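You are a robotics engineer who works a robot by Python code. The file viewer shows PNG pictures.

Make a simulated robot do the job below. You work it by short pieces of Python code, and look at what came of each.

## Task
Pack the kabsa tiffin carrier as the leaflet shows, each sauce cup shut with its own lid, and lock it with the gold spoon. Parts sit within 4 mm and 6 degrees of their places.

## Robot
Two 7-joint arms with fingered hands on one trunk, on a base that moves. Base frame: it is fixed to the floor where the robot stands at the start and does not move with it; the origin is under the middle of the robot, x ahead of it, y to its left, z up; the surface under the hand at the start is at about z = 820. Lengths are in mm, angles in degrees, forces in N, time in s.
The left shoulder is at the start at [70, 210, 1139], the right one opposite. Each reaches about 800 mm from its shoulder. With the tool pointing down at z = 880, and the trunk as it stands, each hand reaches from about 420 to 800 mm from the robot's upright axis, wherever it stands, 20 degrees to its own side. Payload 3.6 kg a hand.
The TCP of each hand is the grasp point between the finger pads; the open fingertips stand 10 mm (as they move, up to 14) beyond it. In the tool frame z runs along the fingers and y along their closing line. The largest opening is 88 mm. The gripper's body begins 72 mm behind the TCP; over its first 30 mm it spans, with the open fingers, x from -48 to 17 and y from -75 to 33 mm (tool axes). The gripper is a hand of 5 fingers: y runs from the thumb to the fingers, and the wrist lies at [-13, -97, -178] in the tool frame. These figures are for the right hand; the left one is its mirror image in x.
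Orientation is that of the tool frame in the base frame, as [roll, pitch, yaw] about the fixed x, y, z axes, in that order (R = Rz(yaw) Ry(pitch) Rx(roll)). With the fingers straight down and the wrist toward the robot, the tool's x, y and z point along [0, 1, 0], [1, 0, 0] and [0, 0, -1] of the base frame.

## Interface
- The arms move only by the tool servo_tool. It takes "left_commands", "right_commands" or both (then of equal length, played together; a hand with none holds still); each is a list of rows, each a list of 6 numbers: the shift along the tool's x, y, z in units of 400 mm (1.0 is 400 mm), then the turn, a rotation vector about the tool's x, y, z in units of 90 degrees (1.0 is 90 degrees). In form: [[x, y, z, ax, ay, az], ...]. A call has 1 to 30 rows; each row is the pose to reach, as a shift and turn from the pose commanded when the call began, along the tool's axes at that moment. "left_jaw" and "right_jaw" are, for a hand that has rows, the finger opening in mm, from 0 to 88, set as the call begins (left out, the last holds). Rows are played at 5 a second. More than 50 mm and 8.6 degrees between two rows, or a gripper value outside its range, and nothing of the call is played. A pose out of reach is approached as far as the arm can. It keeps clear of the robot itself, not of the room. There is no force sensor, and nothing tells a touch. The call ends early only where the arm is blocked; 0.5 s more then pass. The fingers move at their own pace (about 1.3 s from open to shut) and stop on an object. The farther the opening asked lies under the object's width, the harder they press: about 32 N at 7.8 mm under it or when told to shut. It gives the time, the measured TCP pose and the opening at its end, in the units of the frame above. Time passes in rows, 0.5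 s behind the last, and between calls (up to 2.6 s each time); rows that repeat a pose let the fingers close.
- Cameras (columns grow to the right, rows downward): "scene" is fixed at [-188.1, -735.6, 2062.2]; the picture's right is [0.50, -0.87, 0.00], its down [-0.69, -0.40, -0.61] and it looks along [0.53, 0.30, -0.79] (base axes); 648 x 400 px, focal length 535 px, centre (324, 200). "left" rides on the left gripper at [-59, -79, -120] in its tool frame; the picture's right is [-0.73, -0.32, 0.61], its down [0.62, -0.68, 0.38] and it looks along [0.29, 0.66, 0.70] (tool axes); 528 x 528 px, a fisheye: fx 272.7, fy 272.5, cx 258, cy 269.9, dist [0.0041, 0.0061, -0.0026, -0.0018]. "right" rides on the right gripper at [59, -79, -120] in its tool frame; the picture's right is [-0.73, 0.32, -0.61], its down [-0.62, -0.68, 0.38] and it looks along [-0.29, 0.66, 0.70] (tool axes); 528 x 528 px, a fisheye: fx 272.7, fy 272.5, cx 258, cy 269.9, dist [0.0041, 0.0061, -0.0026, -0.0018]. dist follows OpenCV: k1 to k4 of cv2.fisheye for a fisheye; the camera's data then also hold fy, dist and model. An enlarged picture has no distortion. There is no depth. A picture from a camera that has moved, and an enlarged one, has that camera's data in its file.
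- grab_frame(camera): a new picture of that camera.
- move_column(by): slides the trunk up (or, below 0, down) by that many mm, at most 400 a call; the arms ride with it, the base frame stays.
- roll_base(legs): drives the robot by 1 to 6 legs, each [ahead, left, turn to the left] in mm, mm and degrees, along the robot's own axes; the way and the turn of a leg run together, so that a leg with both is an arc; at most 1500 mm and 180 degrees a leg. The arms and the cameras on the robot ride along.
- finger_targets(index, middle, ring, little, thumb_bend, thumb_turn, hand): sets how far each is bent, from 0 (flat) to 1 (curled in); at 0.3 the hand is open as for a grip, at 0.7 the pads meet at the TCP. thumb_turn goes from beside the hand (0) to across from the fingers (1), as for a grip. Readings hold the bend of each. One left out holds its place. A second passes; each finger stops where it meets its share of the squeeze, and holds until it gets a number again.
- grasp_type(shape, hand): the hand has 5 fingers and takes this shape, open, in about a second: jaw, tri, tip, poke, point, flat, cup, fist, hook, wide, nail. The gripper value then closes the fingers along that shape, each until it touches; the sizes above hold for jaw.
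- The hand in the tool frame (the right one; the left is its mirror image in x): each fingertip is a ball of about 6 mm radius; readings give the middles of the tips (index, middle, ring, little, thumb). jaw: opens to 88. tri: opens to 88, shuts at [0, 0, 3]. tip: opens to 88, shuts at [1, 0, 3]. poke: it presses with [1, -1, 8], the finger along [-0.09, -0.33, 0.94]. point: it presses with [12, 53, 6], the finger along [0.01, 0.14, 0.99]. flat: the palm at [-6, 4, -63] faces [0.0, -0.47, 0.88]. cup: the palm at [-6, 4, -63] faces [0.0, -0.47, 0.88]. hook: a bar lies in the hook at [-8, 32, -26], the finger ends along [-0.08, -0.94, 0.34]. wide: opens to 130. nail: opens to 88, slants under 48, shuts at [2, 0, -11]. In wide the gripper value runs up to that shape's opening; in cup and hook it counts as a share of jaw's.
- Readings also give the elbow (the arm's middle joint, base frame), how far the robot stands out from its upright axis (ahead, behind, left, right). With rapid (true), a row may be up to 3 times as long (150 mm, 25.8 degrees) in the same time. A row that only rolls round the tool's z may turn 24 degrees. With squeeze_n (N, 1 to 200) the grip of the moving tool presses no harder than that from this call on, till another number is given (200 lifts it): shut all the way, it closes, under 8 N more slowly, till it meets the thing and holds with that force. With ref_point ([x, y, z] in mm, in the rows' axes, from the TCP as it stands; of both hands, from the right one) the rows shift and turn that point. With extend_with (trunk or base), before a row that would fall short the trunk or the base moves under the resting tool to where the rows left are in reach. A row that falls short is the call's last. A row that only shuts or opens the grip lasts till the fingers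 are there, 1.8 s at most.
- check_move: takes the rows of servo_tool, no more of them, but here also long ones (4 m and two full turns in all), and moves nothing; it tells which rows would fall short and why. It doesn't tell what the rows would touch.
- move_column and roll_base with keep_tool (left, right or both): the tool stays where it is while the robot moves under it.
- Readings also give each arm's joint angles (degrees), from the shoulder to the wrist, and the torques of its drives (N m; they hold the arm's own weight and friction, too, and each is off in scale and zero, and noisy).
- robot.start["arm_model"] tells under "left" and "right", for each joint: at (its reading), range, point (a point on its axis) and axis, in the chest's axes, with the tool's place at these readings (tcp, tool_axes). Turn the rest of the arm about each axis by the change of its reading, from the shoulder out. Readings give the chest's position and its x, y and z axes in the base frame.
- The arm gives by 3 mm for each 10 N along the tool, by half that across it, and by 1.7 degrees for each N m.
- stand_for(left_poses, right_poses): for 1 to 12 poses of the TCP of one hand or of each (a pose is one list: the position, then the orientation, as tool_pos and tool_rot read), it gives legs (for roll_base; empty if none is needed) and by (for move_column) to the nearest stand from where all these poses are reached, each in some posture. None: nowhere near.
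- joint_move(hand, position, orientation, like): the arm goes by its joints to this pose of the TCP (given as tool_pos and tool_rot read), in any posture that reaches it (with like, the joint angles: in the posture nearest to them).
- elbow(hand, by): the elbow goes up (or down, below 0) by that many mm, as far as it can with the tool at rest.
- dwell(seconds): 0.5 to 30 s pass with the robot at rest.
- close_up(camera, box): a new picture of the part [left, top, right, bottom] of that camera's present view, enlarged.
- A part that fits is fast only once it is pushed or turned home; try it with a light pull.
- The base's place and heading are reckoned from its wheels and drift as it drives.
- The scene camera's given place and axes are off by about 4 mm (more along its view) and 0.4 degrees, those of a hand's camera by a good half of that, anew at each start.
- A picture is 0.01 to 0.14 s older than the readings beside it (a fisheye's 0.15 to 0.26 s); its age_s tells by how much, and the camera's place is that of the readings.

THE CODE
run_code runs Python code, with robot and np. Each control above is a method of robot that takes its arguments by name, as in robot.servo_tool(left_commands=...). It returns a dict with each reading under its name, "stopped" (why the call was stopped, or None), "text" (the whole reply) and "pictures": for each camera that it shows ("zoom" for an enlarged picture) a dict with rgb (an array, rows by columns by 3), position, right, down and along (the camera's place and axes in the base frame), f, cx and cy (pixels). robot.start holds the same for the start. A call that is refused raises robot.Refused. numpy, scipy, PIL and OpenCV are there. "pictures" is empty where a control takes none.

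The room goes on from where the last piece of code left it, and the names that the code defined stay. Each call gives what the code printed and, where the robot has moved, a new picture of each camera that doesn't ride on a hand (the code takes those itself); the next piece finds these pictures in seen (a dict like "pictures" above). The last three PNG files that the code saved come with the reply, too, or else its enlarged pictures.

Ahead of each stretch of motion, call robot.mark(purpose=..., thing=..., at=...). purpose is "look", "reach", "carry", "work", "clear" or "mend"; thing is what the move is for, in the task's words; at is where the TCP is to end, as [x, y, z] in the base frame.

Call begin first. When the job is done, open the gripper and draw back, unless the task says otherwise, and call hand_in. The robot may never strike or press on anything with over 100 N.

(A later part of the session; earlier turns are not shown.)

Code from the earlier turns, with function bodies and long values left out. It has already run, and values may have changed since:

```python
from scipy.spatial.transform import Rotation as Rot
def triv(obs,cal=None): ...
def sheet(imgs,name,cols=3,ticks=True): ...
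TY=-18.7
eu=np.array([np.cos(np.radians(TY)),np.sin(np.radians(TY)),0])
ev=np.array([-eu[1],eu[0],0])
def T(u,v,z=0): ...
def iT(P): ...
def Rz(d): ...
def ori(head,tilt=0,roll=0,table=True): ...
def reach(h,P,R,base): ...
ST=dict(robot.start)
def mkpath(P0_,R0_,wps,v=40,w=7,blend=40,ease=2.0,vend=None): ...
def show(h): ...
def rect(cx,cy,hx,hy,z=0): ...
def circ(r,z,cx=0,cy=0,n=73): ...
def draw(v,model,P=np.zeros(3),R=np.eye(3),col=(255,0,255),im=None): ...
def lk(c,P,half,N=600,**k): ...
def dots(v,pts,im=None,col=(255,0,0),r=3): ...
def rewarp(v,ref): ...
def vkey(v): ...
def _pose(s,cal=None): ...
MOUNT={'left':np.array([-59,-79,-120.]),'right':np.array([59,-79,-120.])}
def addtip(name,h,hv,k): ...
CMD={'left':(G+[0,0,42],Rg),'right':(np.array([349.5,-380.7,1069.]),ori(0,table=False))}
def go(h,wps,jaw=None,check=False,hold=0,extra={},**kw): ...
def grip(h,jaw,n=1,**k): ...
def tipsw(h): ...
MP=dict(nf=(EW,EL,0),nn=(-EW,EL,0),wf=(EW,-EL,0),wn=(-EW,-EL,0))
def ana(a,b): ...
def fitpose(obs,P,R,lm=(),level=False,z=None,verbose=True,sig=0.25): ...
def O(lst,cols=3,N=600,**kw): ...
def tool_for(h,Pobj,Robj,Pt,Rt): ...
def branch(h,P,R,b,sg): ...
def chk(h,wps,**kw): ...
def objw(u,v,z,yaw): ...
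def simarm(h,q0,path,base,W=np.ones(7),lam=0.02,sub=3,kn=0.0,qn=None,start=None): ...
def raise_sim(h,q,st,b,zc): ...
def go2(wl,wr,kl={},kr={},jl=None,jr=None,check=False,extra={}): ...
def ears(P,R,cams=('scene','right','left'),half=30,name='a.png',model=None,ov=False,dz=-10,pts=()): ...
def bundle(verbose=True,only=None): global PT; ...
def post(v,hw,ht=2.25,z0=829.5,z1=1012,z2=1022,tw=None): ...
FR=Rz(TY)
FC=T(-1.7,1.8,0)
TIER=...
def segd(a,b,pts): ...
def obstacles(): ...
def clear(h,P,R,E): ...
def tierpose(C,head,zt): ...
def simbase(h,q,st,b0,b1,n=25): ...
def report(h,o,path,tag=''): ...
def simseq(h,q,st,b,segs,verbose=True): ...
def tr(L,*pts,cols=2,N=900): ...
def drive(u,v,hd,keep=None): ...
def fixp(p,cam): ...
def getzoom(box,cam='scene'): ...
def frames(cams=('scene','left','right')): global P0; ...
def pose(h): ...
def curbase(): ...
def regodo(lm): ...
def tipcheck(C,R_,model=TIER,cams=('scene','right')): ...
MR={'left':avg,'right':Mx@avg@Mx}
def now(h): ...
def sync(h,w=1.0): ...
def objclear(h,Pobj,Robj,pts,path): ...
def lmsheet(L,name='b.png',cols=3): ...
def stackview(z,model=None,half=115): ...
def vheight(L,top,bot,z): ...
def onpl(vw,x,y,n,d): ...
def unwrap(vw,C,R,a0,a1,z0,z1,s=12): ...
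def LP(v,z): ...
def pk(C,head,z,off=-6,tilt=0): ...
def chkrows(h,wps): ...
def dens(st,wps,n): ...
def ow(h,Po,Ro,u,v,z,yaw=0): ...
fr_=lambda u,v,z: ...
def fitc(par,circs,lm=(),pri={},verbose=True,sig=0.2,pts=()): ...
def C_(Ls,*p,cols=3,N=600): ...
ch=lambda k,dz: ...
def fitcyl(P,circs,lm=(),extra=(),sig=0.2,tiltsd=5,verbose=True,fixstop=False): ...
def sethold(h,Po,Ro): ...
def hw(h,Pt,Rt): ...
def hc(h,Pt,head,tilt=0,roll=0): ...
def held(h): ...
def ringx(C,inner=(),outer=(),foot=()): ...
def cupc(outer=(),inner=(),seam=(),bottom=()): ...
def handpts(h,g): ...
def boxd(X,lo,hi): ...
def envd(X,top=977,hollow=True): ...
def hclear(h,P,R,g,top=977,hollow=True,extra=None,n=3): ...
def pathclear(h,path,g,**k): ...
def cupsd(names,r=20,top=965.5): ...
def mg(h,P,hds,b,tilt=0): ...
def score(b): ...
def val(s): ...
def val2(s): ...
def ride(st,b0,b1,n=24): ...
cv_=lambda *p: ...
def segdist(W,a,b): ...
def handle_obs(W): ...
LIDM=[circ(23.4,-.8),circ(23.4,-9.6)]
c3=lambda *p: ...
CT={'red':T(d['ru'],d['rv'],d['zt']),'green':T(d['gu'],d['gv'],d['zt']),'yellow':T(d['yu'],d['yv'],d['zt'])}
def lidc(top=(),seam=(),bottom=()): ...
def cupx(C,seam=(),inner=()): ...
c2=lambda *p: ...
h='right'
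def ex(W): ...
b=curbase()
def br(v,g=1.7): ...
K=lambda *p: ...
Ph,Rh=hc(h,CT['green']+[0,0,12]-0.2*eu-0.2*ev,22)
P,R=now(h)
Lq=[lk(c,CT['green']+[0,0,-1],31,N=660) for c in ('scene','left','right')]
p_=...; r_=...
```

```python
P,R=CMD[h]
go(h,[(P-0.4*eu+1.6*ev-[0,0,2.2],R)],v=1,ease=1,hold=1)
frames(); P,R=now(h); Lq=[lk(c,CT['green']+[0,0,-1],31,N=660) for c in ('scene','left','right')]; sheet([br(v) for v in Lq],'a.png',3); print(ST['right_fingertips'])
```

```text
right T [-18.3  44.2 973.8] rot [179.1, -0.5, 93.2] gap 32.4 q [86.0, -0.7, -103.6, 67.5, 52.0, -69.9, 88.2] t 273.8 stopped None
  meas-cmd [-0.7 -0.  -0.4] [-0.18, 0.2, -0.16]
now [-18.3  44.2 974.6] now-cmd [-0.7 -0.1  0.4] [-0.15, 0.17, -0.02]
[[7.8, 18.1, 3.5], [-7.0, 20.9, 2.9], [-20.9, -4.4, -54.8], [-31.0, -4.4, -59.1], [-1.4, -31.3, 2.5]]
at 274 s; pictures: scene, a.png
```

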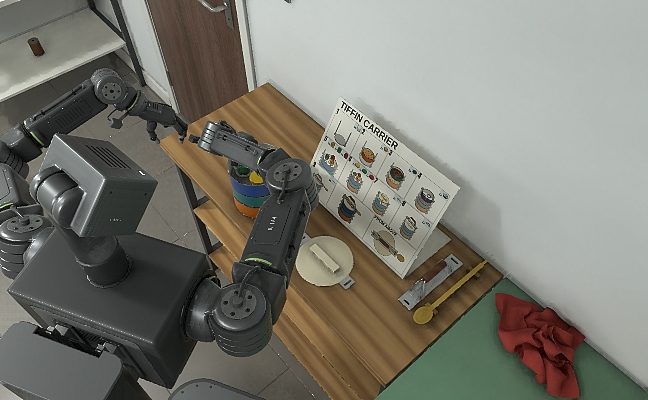

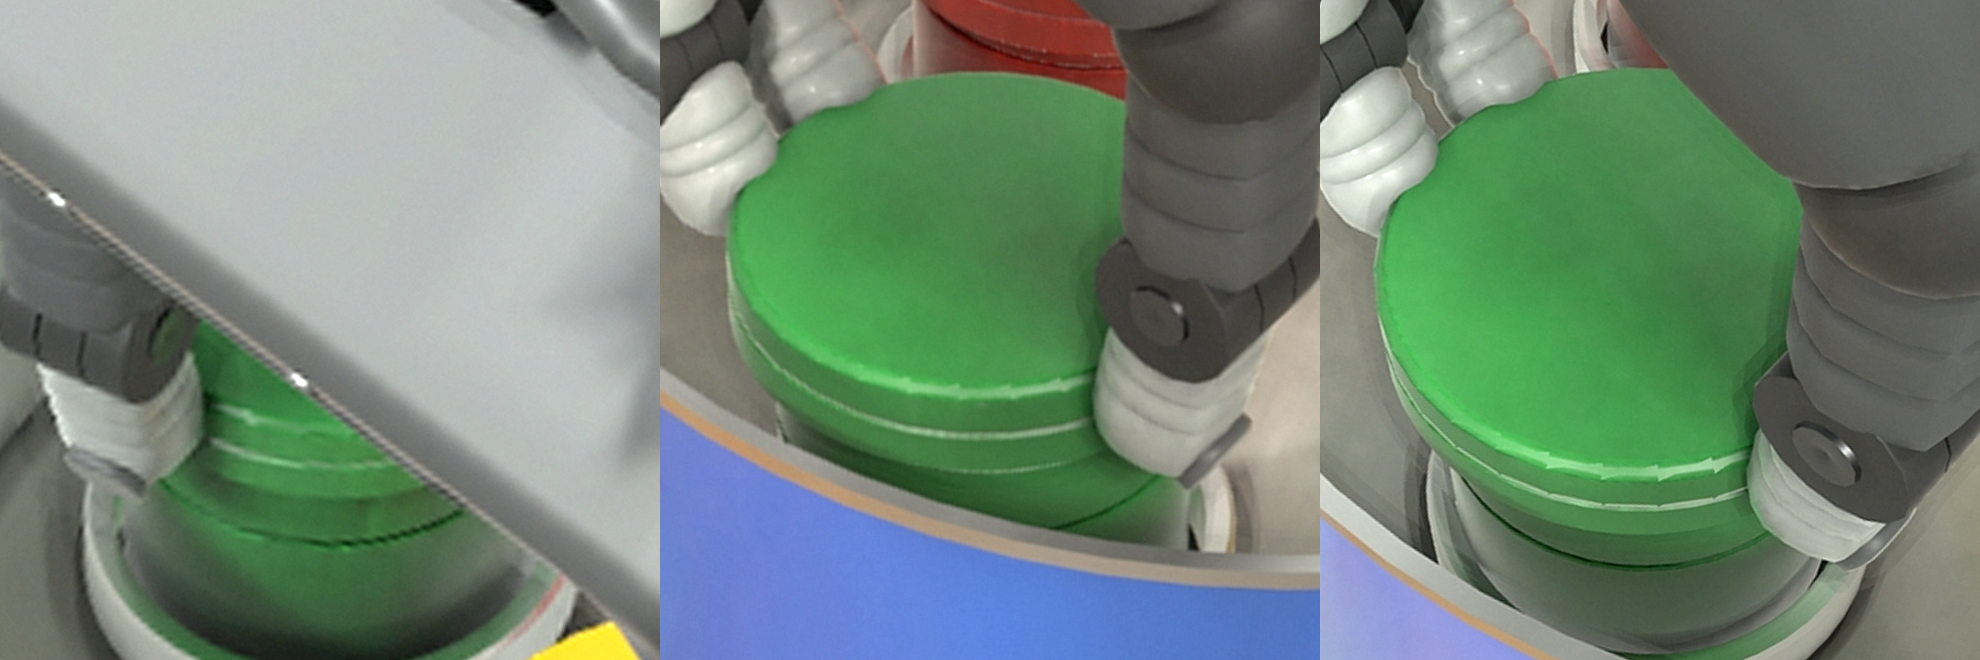

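```python
p_,r_=fitcyl(CT['green']+[0,0,11],lidc(top=K((727,250),(980,71),(890,85),(1110,95),(741,195),(795,127),(1374,275),(1650,68),(1560,78),(1398,197),(1458,124)),
 seam=K((212,441),(268,459),(335,467),(385,463),(980,435),(850,411),(772,355),(1070,426),(1640,507),(1520,481),(1430,413),(1740,493)),
 bottom=K((228,481),(328,500),(398,494),(980,472),(850,447),(782,403),(1070,462),(1640,536),(1520,509),(1740,522))),
 extra=cupx(CT['green'],seam=K((180,497),(250,534),(340,545),(420,531),(460,513),(1070,525),(1130,498),(1160,476),(776,410),(1192,400),(1650,567),(1540,544),(1475,494),(1740,548),(1770,532))))
print(Rz(-TY)@(p_-CT['green']),np.round((p_-P)@R,1))
```

```text
top [-21.8  38.5 976.2] tilt about u,v [0.9 0.2] sd [0.24, 0.12, 0.25, 0.44, 0.34] 
 res [0.5, 0.2, -0.1, 0.1, -0.2, -0.1, 0.5, -0.1, -0.1, -0.1, 0.1, 0.1, 0.0, 0.0, -0.1, -0.0, 0.2, -0.2, -0.0, -0.0, -0.1, -0.3, -0.0, 0.2, 0.1, 0.0, -0.1, 0.0, -0.1, -0.2, 0.1, -0.0, 0.1, -0.1, 0.1, 0.0, 0.1, 0.1, 0.1, 0.1, 0.3, -0.0, -0.2, -0.0, -0.0, -0.1, 0.0, 0.0] [('left', [0.44, -0.23, 0.36, 0.01, 0.03, 0.02]), ('right', [0.74, 0.46, 0.52, -0.01, 0.04, -0.01])]
[ 0.7 -0.4 11.3] [-4.  -5.3 -1.7]
at 274 s; pictures: none, as the robot has not moved
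```

```python
P,R=CMD[h]; P1=P-0.6*eu+0.3*ev-[0,0,1]
robot.mark(purpose='work',thing='green lid',at=(P1-[0,0,9]).tolist())
go(h,[(P1,R),(P1-[0,0,9],R)],v=1.6,blend=0.3,ease=1,hold=1)
frames(); P,R=now(h); print(ST['right_fingertips'])
Lq=[lk(c,CT['green']+[0,0,-1],31,N=660) for c in ('scene','left','right')]; sheet([br(v) for v in Lq],'a.png',3)
```

```text
right T [-20.   45.7 967.6] rot [179.0, -0.6, 93.5] gap 30.1 q [85.0, -1.4, -103.7, 66.2, 51.4, -69.3, 88.1] t 275.6 stopped None
  meas-cmd [-1.8  1.2  3.4] [-0.05, 0.14, 0.14]
now [-20.7  46.1 967.9] now-cmd [-2.4  1.6  3.8] [-0.12, 0.06, -0.03]
[[5.9, 19.7, 2.4], [-8.0, 21.1, 3.3], [-20.9, -4.4, -54.8], [-31.0, -4.4, -59.1], [-1.4, -31.3, 2.5]]
at 276 s; pictures: scene, a.png
```

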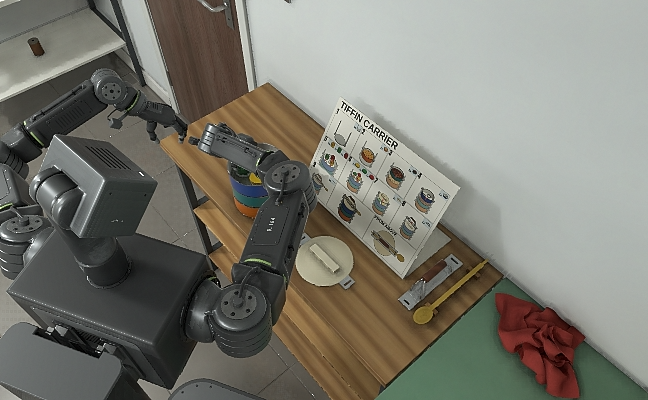

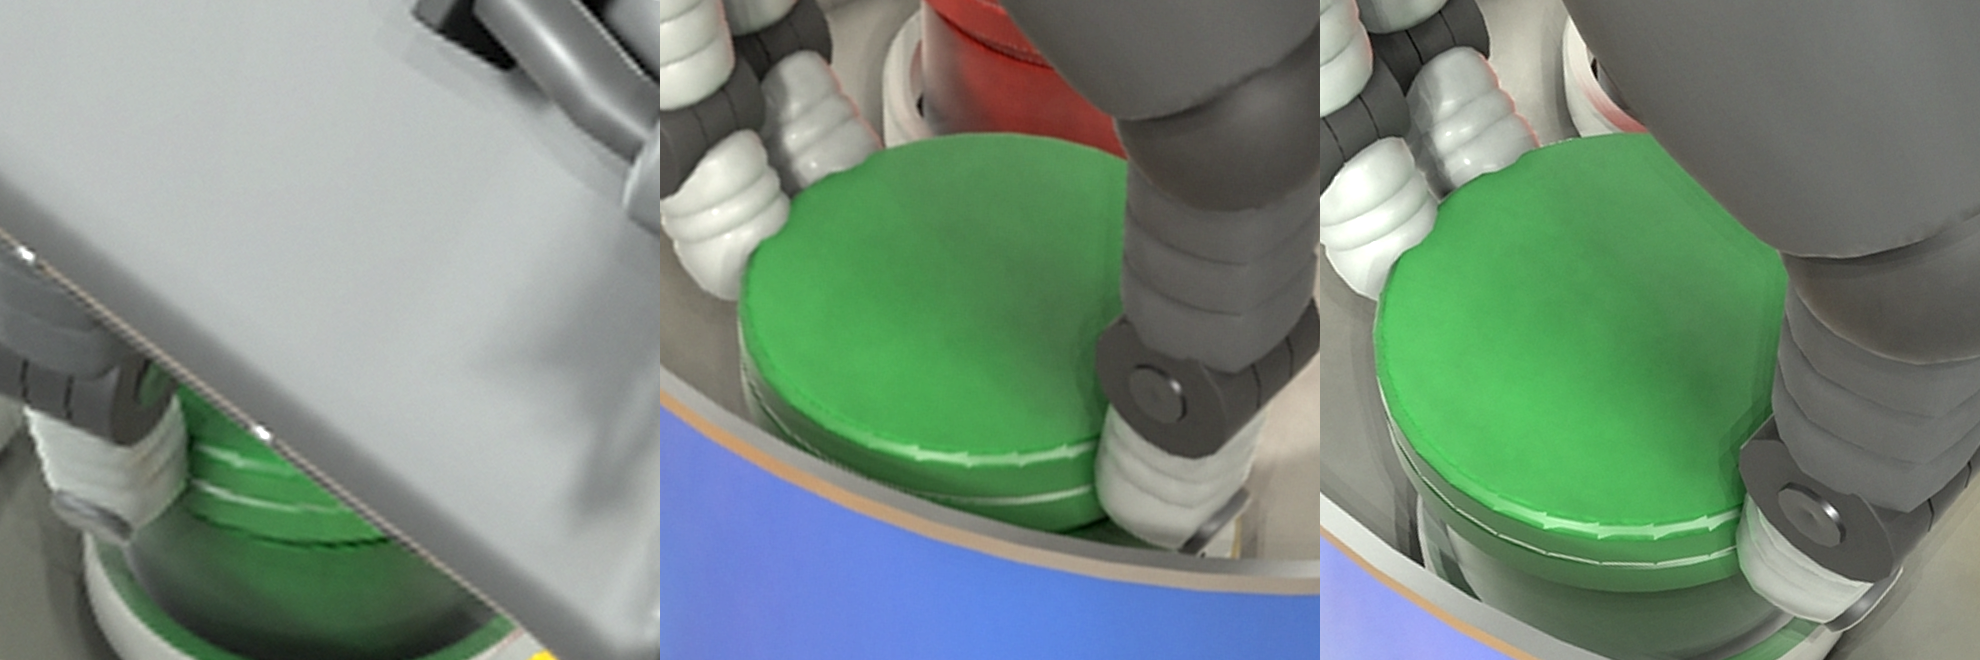

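```python
P,R=CMD[h]
go(h,[(P-[0,0,4.5],R)],v=2.5,ease=1,hold=2)
frames(); La=[lk(c,CT['green']+[0,0,-8],36,N=660) for c in ('scene','left','right')]
P,R=CMD[h]; go(h,[(P+[0,0,12],R)],v=4,ease=1,hold=2)
frames(); now(h); Lq=[lk(c,CT['green']+[0,0,-8],36,N=660) for c in ('scene','left','right')]; sheet([br(v) for v in La+Lq],'a.png',3)
```

```text
!! [-1.2  2.3  7.1] time: 276.7
left_tool_pos: [430.9, 86.7, 1070.7]
left_tool_rot: [-179.8, 0.0, 39.5]
left_finger_gap: 46.4
left_shape: tri
left_bend: [0.49, 0.49, 0.95, 0.96, 0.49, 1.0]
left_fingertips: [[-7.7, 29.0, 2.8], [7.1, 28.8, 2.8], [21.3, -4.9, -46.0], [29.7, -7.0, -51.7], [-0.7, -29.8, 3.0]]
left_joint angles: [65.8, 58.4, -57.2, 97.6, 95.7, -70.3, -28.0]
left_joint torques: [14.35, 3.78, 7.8, 0.43, 0.31, 0.55, 0.06]
left_elbow: [106.5, 254.3, 1190.3]
right_tool_pos: [538.2, -49.4, 966.8]
right_tool_rot: [179.0, -0.6, 93.5]
right_finger_gap: 29.8
right_shape: tri
right_bend: [0.59, 0.57, 1.0, 1.0, 0.55, 1.0]
right_fingertips: [[5.3, 19.1, 3.5], [-8.0, 20.0, 2.2], [-20.9, -4.4, -54.8], [-31.0, -4.4,
right T [-20.1  46.3 966.8] rot [179.0, -0.6, 93.5] gap 29.8 q [84.8, -1.6, -103.7, 65.7, 51.2, -69.1, 88.0] t 276.7 stopped None
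  meas-cmd [-1.9  1.8  7.1] [-0.05, 0.14, 0.14]
right T [-18.8  45.6 974. ] rot [179.1, -0.6, 93.3] gap 30.3 q [85.5, -1.0, -103.1, 67.3, 51.4, -70.3, 88.1] t 278.1 stopped None
  meas-cmd [-0.6  1.1  2.3] [-0.09, 0.24, -0.06]
now [-19.2  44.8 973.5] now-cmd [-1.   0.2  1.9] [-0.15, 0.14, 0.0]
at 278 s; pictures: scene, a.png
```

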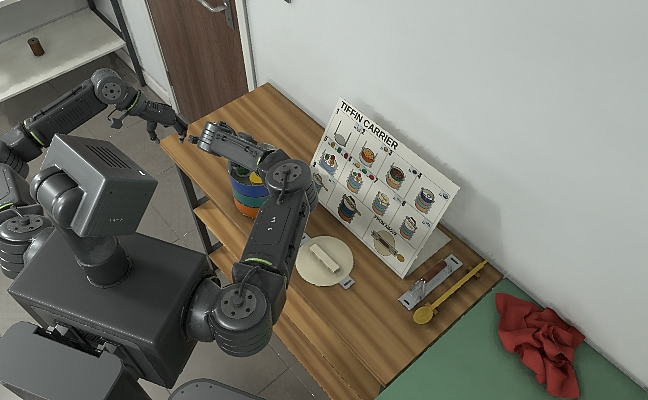

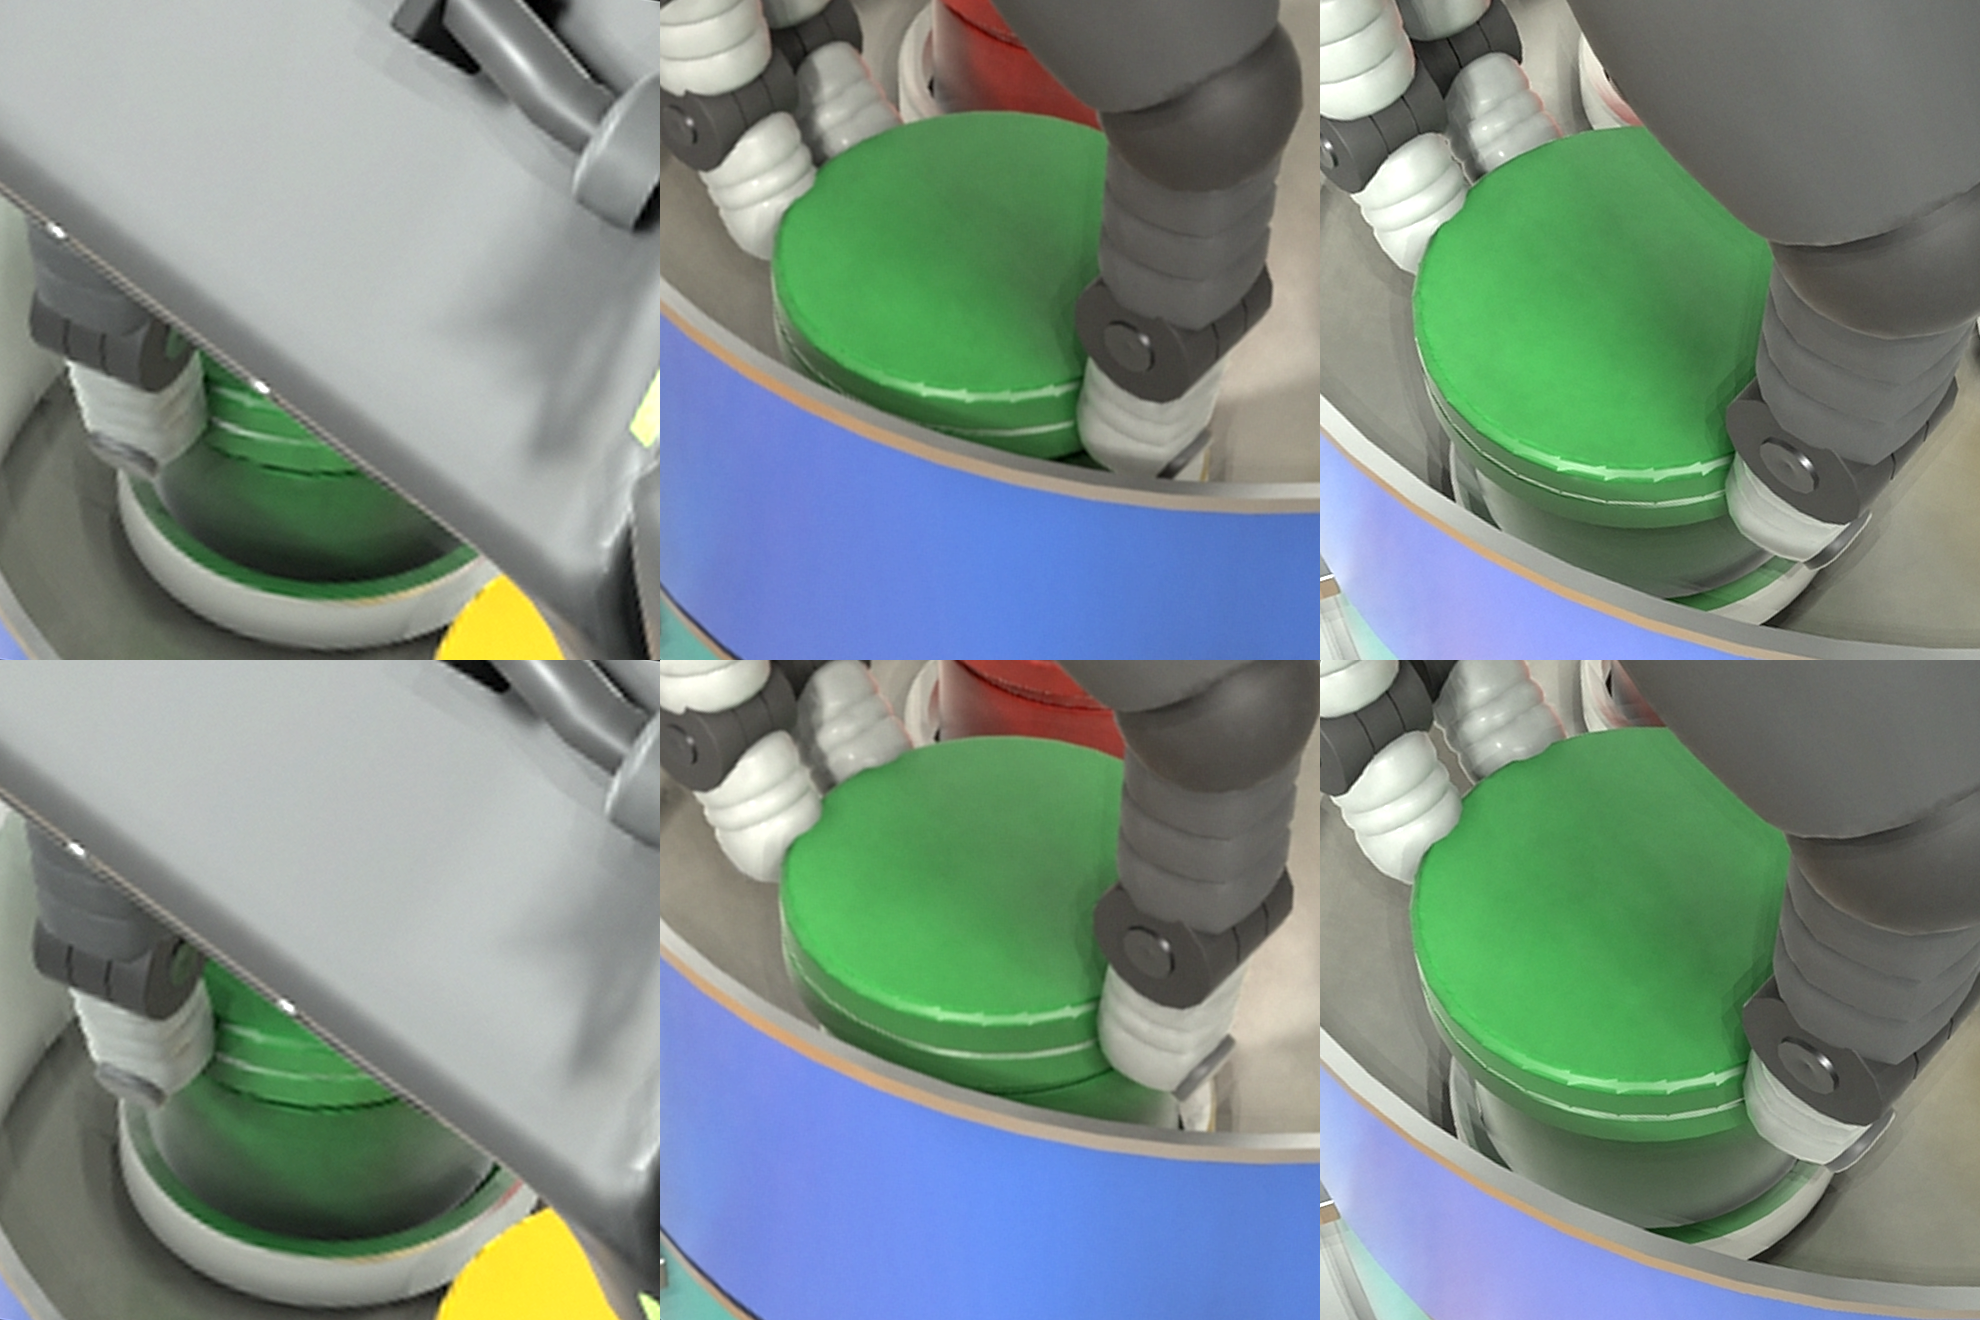

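```python
P,R=CMD[h]; Pd=P-[0,0,6]
print(hclear(h,pose(h)[0]-[0,0,6]-1.2*R[:,1]-1.5*R[:,0],R,57,extra=cupsd(['red','yellow'],r=23.4,top=970),n=4))
robot.mark(purpose='carry',thing='green sauce cup with its lid',at=Pd.tolist())
go(h,[(Pd,R)],v=2.5,ease=1)
robot.mark(purpose='clear',thing='green sauce cup lid',at=(Pd+[0,0,60]).tolist())
P,R=CMD[h]; go(h,[(P-1.2*R[:,1]-1.2*R[:,0]+[0,0,1],R)],jaw=57,v=1,ease=1.5,hold=1); print(ST['right_fingertips'])
frames(); Lq=[lk(c,CT['green']+[0,0,-3],48,N=660) for c in ('scene','left','right')]; sheet([br(v) for v in Lq],'a.png',3)
COV=T(-1.8,-278,827)
Lc=[lk('scene',COV,115,N=990),lk('left',COV,115,N=990)]; sheet(Lc,'b.png',2)
```

```text
[(-0.1, 'tier', 'idx'), (6.0, 'ears', 'idx'), (17.6, 'npost', 'idx'), (21.6, 'red', 'ring')]
right T [-19.   43.7 969.1] rot [179.0, -0.6, 93.3] gap 31.0 q [85.0, -0.9, -103.3, 67.2, 50.8, -69.9, 88.4] t 279.2 stopped None
  meas-cmd [-0.8 -0.8  3.4] [-0.05, 0.14, -0.06]
right T [-19.8  42.2 966.4] rot [179.1, -0.6, 93.3] gap 56.8 q [84.8, -0.7, -103.4, 67.4, 50.8, -69.9, 88.5] t 281.2 stopped None
  meas-cmd [-0.9 -0.7 -0.2] [-0.09, 0.24, -0.06]
[[7.5, 34.1, 4.1], [-7.3, 34.1, 2.5], [-21.3, -4.7, -47.0], [-32.1, -7.4, -51.7], [0.2, -36.2, 2.3]]
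at 281 s; pictures: scene, a.png, b.png
```

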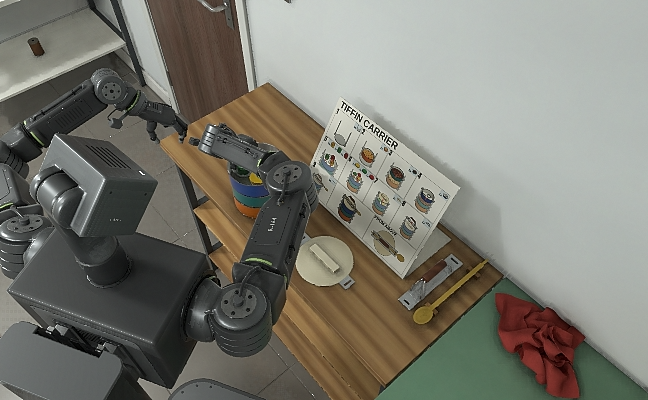

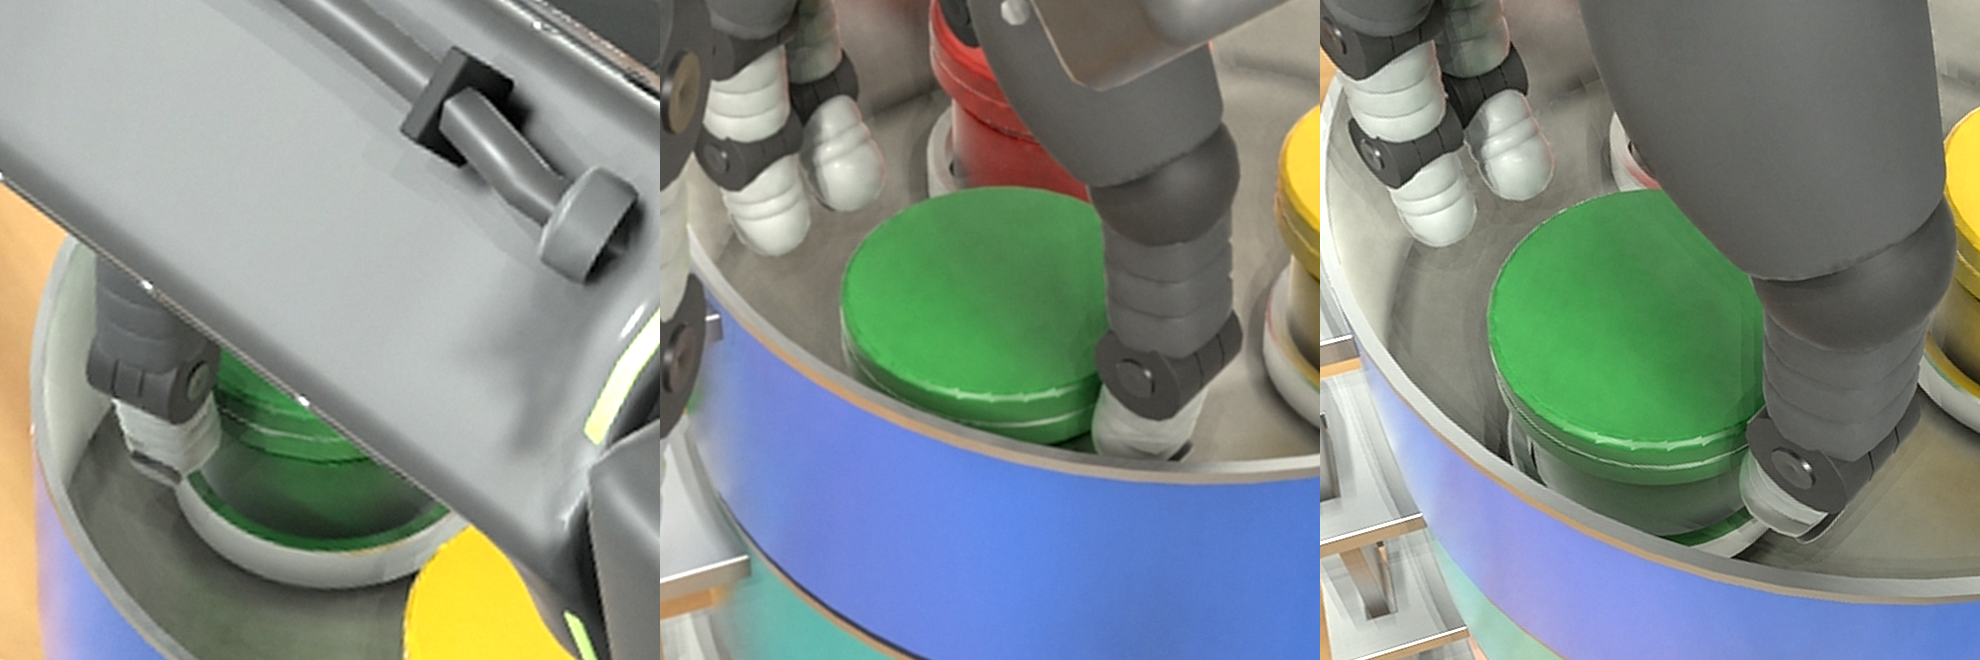

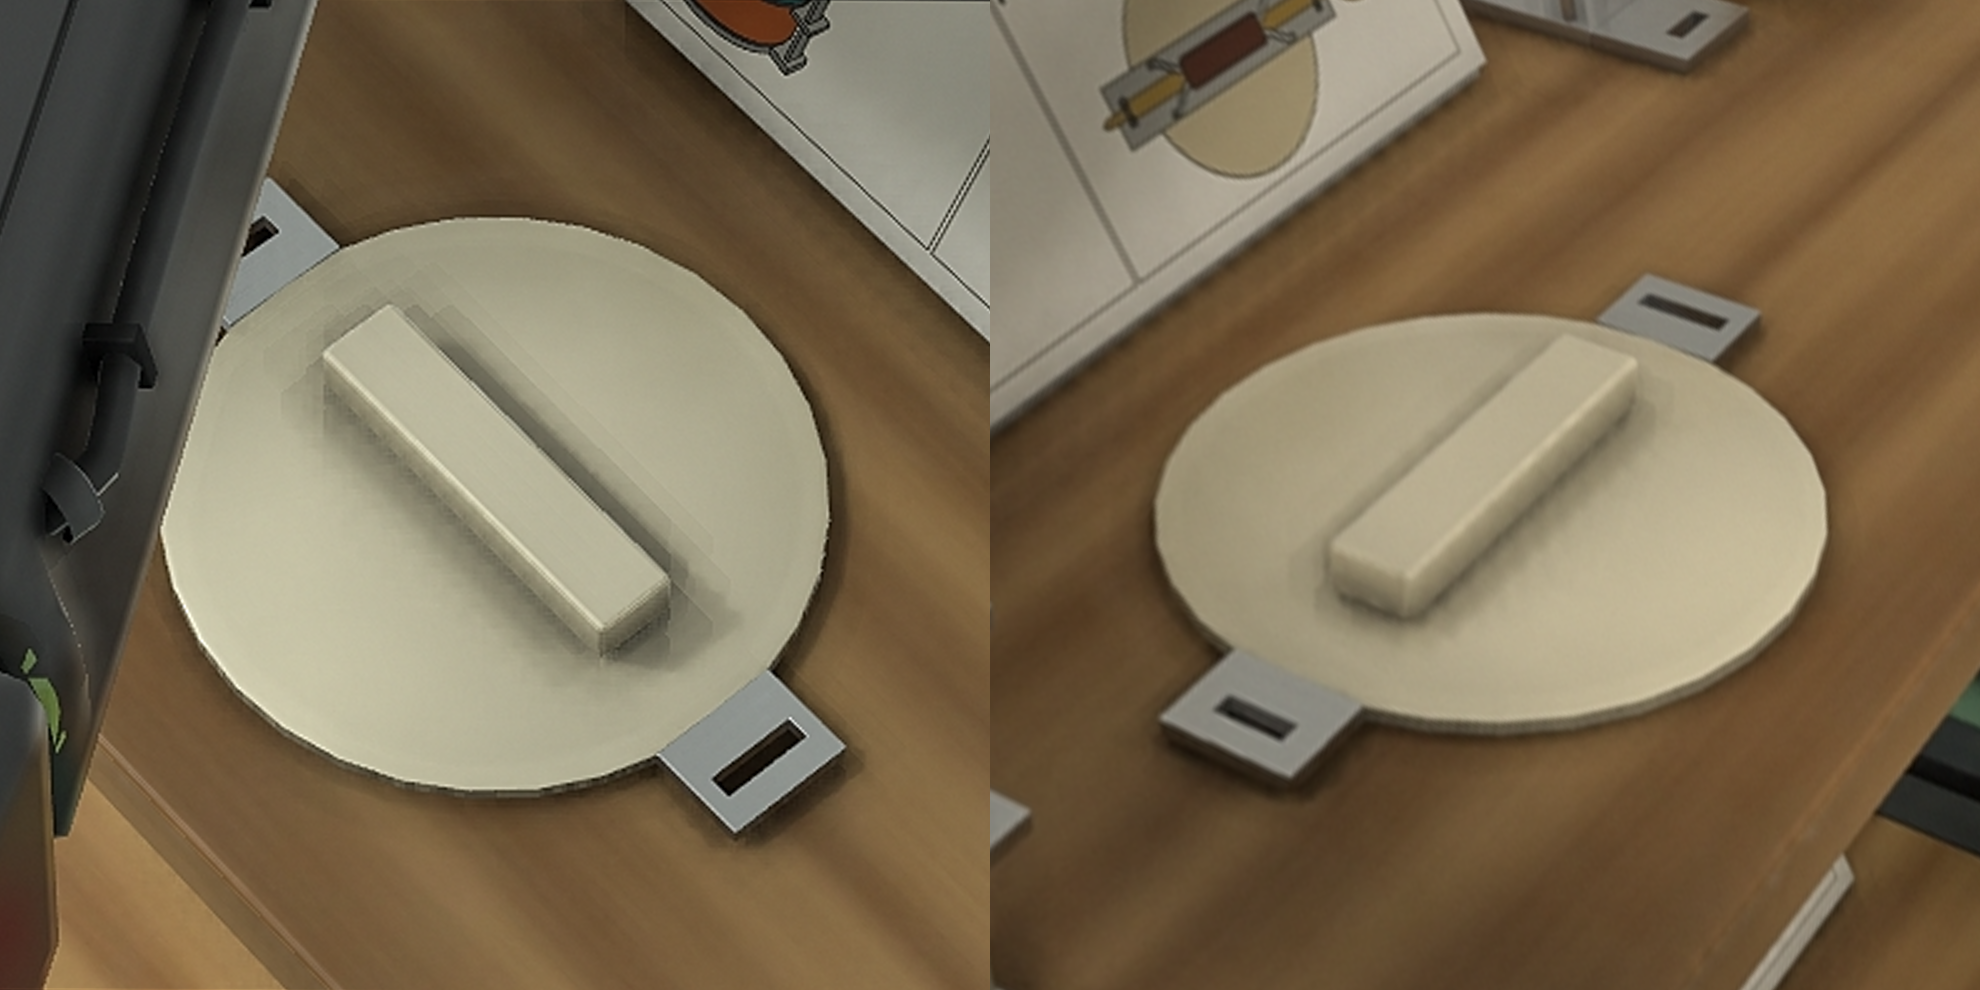

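```python
print({k:np.round(v,1).tolist() for k,v in MP.items()}); print([np.round(x[:3],1).tolist() for x in TIER]); print({k:iT(v).tolist() for k,v in PT.items() if k[:2] in('nt','wt','nf','wf')})
print(iT(FC),np.round(Rot.from_matrix(Rz(-TY)@FR).as_euler('xyz',degrees=True),2))
Kc=lambda *p: C_(Lc,*p,cols=2,N=990)
for nm,a_,b_ in (('bar wn',(601,630),(1637,362)),('bar wf',(669,577),(1565,333)),('bar nn',(323,355),(1411,574)),('bar nf',(390,305),(1331,543)),('ear wn',(736,832),(1761,312)),('ear wf',(846,746),(1647,274)),('ear nf',(270,177),(1160,717))):
    X,r=triv(Kc(a_,b_)); print(nm,iT(X),r)
```

```text
{'nf': [16.9, 102.4, 0.0], 'nn': [-16.9, 102.4, 0.0], 'wf': [16.9, -102.4, 0.0], 'wn': [-16.9, -102.4, 0.0]}
[[[9.0, 94.7, 0.0], [-9.0, 94.7, 0.0], [-9.0, 88.7, 0.0]], [[12.0, -88.7, 0.0], [-12.0, -88.7, 0.0], [-12.0, -94.7, 0.0]], [[17.0, 76.0, 0.0], [17.0, 102.5, 0.0], [-17.0, 102.5, 0.0]], [[17.0, -76.0, 0.0], [17.0, -102.5, 0.0], [-17.0, -102.5, 0.0]], [[78.0, 0.0, 4.0], [77.7, 6.8, 4.0], [76.8, 13.5, 4.0]], [[75.5, 0.0, 4.0], [75.2, 6.6, 4.0], [74.4, 13.1, 4.0]]]
{'nt_near': [-5.5928067535561405, 93.49022946973675, 1022.0114752440566], 'nt_far': [2.3544969770180764, 93.5824146234623, 1021.8846511179864], 'wt_near': [-8.532690677295982, -89.70080652652419, 1021.9780165404242], 'wt_far': [5.114578738263798, -89.58621216328554, 1021.9142253147894], 'nf_near': [-18.573684801946886, 100.5595472040159, 829.3720473766193], 'nf_far': [14.829675373293576, 100.43951057735947, 829.5052982684919], 'wf_near': [-18.279664775192344, -98.05074507119025, 829.4715218862037], 'wf_far': [14.930333965460754, -98.38285497577496, 829.480810646886]}
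[-1.7  1.8  0. ] [0. 0. 0.]
bar wn [ -13.  -327.2  840.7] [0.78, 0.78]
bar wf [   7.4 -327.4  841.7] [0.89, 0.89]
bar nn [ -13.3 -229.8  841.4] [0.28, 0.28]
bar nf [   7.4 -229.4  841.4] [0.3, 0.3]
ear wn [ -19.4 -380.8  827.6] [0.77, 0.77]
ear wf [  14.1 -380.8  827.8] [0.81, 0.81]
ear nf [  14.4 -176.1  827.8] [0.51, 0.51]
at 281 s; pictures: none, as the robot has not moved
```

```python
P,R=CMD[h]; Rc=ori(0,0); Pc=T(-2.0,-278.3,834.3)
wps=[(P-1.0*R[:,1]-1.0*R[:,0]+[0,0,45],R),(T(-12,10,1046),ori(20,0)),(T(15,-130,1052),ori(14,0)),(T(10,-265,970),ori(4,0)),(Pc+[0,0,70],Rc),(Pc+[0,0,32],Rc)]
bl=[18,30,60,60,25]; path=mkpath(P,R,wps,v=15,blend=bl); print(pathclear(h,path,57,extra=ex))
q=np.array(ST['right_joint angles']); Pt=fr_(0,0,1022+20+7.3)
car=[(Pc+[0,0,60],Rc),(T(10,-270,1045),Rc),(T(5,-120,1062),Rc),(Pt+[0,0,6],Rc),(Pt,Rc)]
simseq(h,q,(P,R),b,[('to cover',wps),('down',[(Pc,Rc)]),('carry',car),('seat',[(fr_(0,0,988),Rc)])])
print(chk(h,wps+[(Pc,Rc)]+car+[(fr_(0,0,988),Rc)],v=60))
for X in (Pc,T(10,-270,1045),T(30,-270,1045),T(50,-270,1045),T(5,-120,1062),Pt):
    Q,m,E=reach(h,X,Rc,b); k=Q[:,5]<5 if len(m) else []
    print(iT(X),(np.round(m[k].max(),1),np.round(Q[k][m[k].argmax()])) if len(m) and k.any() else None)
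```

```text
[('tier', (1.9, 'idx', 0)), ('ears', (7.2, 'idx', 0)), ('cover', (17.3, 'idx', 35)), ('npost', (18.6, 'idx', 0))]
   to cover e0 m0(j6) dq6 c(33, ('palm', 'post'))
   down e0 m4(j6) dq2 c(99, ('palm', 'leaf'))
   carry e0 m0(j6) dq9 c(78, ('palm', 'post'))
   seat e0 m1(j6) dq2 c(54, ('palm', 'post')) [  96.   -2. -116.   69.   68.  -76.  108.]
every row is in reach
[  -2.  -278.3  834.3] (np.float64(11.2), array([  86.,   39., -133.,  111.,   29.,  -70.,  131.]))
[  10. -270. 1045.] (np.float64(8.8), array([-53., 138.,  41., 127.,  61., -70., 118.]))
[  30. -270. 1045.] (np.float64(10.0), array([ 123.,   45., -135.,  123.,   60.,  -71.,  113.]))
[  50. -270. 1045.] (np.float64(11.8), array([ 122.,   45., -134.,  119.,   61.,  -69.,  109.]))
[   5. -120. 1062.] (np.float64(13.9), array([ 122.,   14., -131.,  102.,   79.,  -67.,  117.]))
[  -1.7    1.8 1049.3] (np.float64(15.0), array([ 113.,   -8., -131.,   71.,   91.,  -66.,  107.]))
at 281 s; pictures: scene
```

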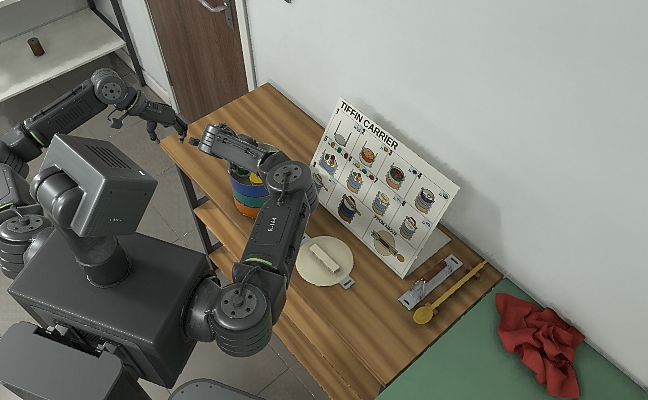

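```python
Rl=ori(-13,6); Pl=T(-258,128,1135)-Rl@MOUNT['left']; print(iT(Pl),MOUNT['left'])
print(hclear('left',Pl,Rl,46,n=3)); print(chk('left',[(Pl,Rl)]))
def visible(h_,P_,R_,g,cam,X):
    Xh,tags=handpts(h_,g); W=Xh[:,:3]@R_.T+P_; d=X-cam; L_=np.linalg.norm(d); d/=L_; t=(W-cam)@d; k=(t>25)&(t<L_)
    dd=np.linalg.norm(W-cam-np.outer(t,d),axis=1)-Xh[:,3]; dd[~k]=999; return round(float(dd.min()),1),tags[dd.argmin()]
def inview(h_,P_,R_,X):
    Rc_=R_@MR[h_]; c=P_+R_@MOUNT[h_]; d=Rc_.T@(X-c); th=np.arctan2(np.hypot(d[0],d[1]),d[2]); return np.round(np.array([258,270])+272.7*th*d[:2]/np.hypot(d[0],d[1])).tolist()
camL=Pl+Rl@MOUNT['left']
for X in (fr_(0,130,1006),fr_(0,105,1045),fr_(0,92,1006),fr_(0,0,1006),fr_(0,-92,1006),fr_(0,-105,1045),fr_(0,-200,1006),fr_(0,-330,1006)):
    print(iT(X),visible('left',Pl,Rl,46,camL,X),inview('left',Pl,Rl,X),visible('right',Pt,Rc,21,camL,X))
simseq('left',np.array(ST['left_joint angles']),CMD['left'],b,[('aim',[(Pl,Rl)])]);
```

```text
[-156.   165.  1023.9] [ -59.  -79. -120.]
[(117.9, 'npost', 'idx'), (119.3, 'tier', 'idx'), (122.1, 'ears', 'idx')]
every row is in reach
[  -1.7  131.8 1006. ] (9.0, 'idx') [233.0, 210.0] (117.8, 'cam')
[  -1.7  106.8 1045. ] (23.6, 'idx') [222.0, 169.0] (95.1, 'cam')
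[  -1.7   93.8 1006. ] (29.2, 'idx') [256.0, 183.0] (93.4, 'thumb')
[  -1.7    1.8 1006. ] (50.9, 'thumb') [311.0, 123.0] (25.5, 'thumb')
[  -1.7  -90.2 1006. ] (62.3, 'palm') [357.0, 77.0] (49.0, 'thumb')
[  -1.7 -103.2 1045. ] (63.3, 'palm') [346.0, 46.0] (45.8, 'thumb')
[  -1.7 -198.2 1006. ] (79.4, 'palm') [397.0, 40.0] (87.4, 'thumb')
[  -1.7 -328.2 1006. ] (91.4, 'palm') [431.0, 11.0] (105.4, 'flange')
   aim e0 m11(j6) dq5 c(149, ('palm', 'post')) [ 57.  63. -58. 101.  85. -52. -12.]
at 281 s; pictures: scene
```

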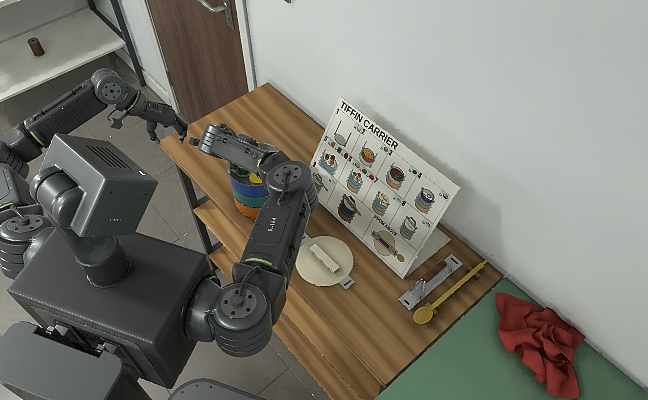

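```python
Rl=ori(-12,11); Pl=T(-258,128,1135)-Rl@MOUNT['left']; camL=Pl+Rl@MOUNT['left']
for X in (fr_(0,130,1006),fr_(0,92,1006),fr_(0,-105,1045),fr_(0,-330,1006)): print(iT(X),visible('left',Pl,Rl,46,camL,X),inview('left',Pl,Rl,X))
print(iT(Pl),hclear('left',Pl,Rl,46,n=1))
kr=dict(v=32,w=6,blend=bl,ease=4); kl=dict(v=6,w=1.8,ease=4)
wps[2]=(T(25,-130,1052),ori(14,0)); wps[3]=(T(25,-265,970),ori(4,0))
if go2([(Pl,Rl)],wps,kl,kr,check=True):
    robot.mark(purpose='reach',thing='cream cover',at=Pc.tolist())
    go2([(Pl,Rl)],wps,kl,kr)
    frames(); P,R=now(h)
    Lc=[lk(c,COV+[0,0,8],115,N=660) for c in ('scene','left','right')]+[lk('scene',fr_(0,0,965),100,N=660),lk('left',fr_(0,0,985),110,N=660),lk('right',T(-2,-235,833),50,N=660)]; sheet(Lc,'a.png',3)
```

```text
[  -1.7  131.8 1006. ] (11.0, 'idx') [252.0, 224.0]
[  -1.7   93.8 1006. ] (31.7, 'idx') [276.0, 197.0]
[  -1.7 -103.2 1045. ] (68.9, 'palm') [366.0, 61.0]
[  -1.7 -328.2 1006. ] (92.0, 'palm') [448.0, 25.0]
[-147.5  164.8 1032.3] [(114.1, 'npost', 'idx')]
20 every row is in reach
left T [-147.6  164.7 1032.9] rot [168.9, -0.1, 59.5] gap 46.4 q [55.5, 64.4, -56.8, 102.3, 84.7, -46.7, -11.4] t 286.2 stopped None
  meas-cmd [-0.2 -0.1  0.6]
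right T [  -0.3 -279.1  867.4] rot [-179.9, 0.1, 71.6] gap 56.8 q [88.6, 42.3, -129.8, 116.0, 32.1, -73.0, 126.9] t 286.2 stopped None
  meas-cmd [ 1.7 -0.8  1.1]
now [  -0.6 -278.8  868.4] now-cmd [ 1.4 -0.5  2.1] [-0.09, 0.04, 0.22]
at 286 s; pictures: scene, a.png
```

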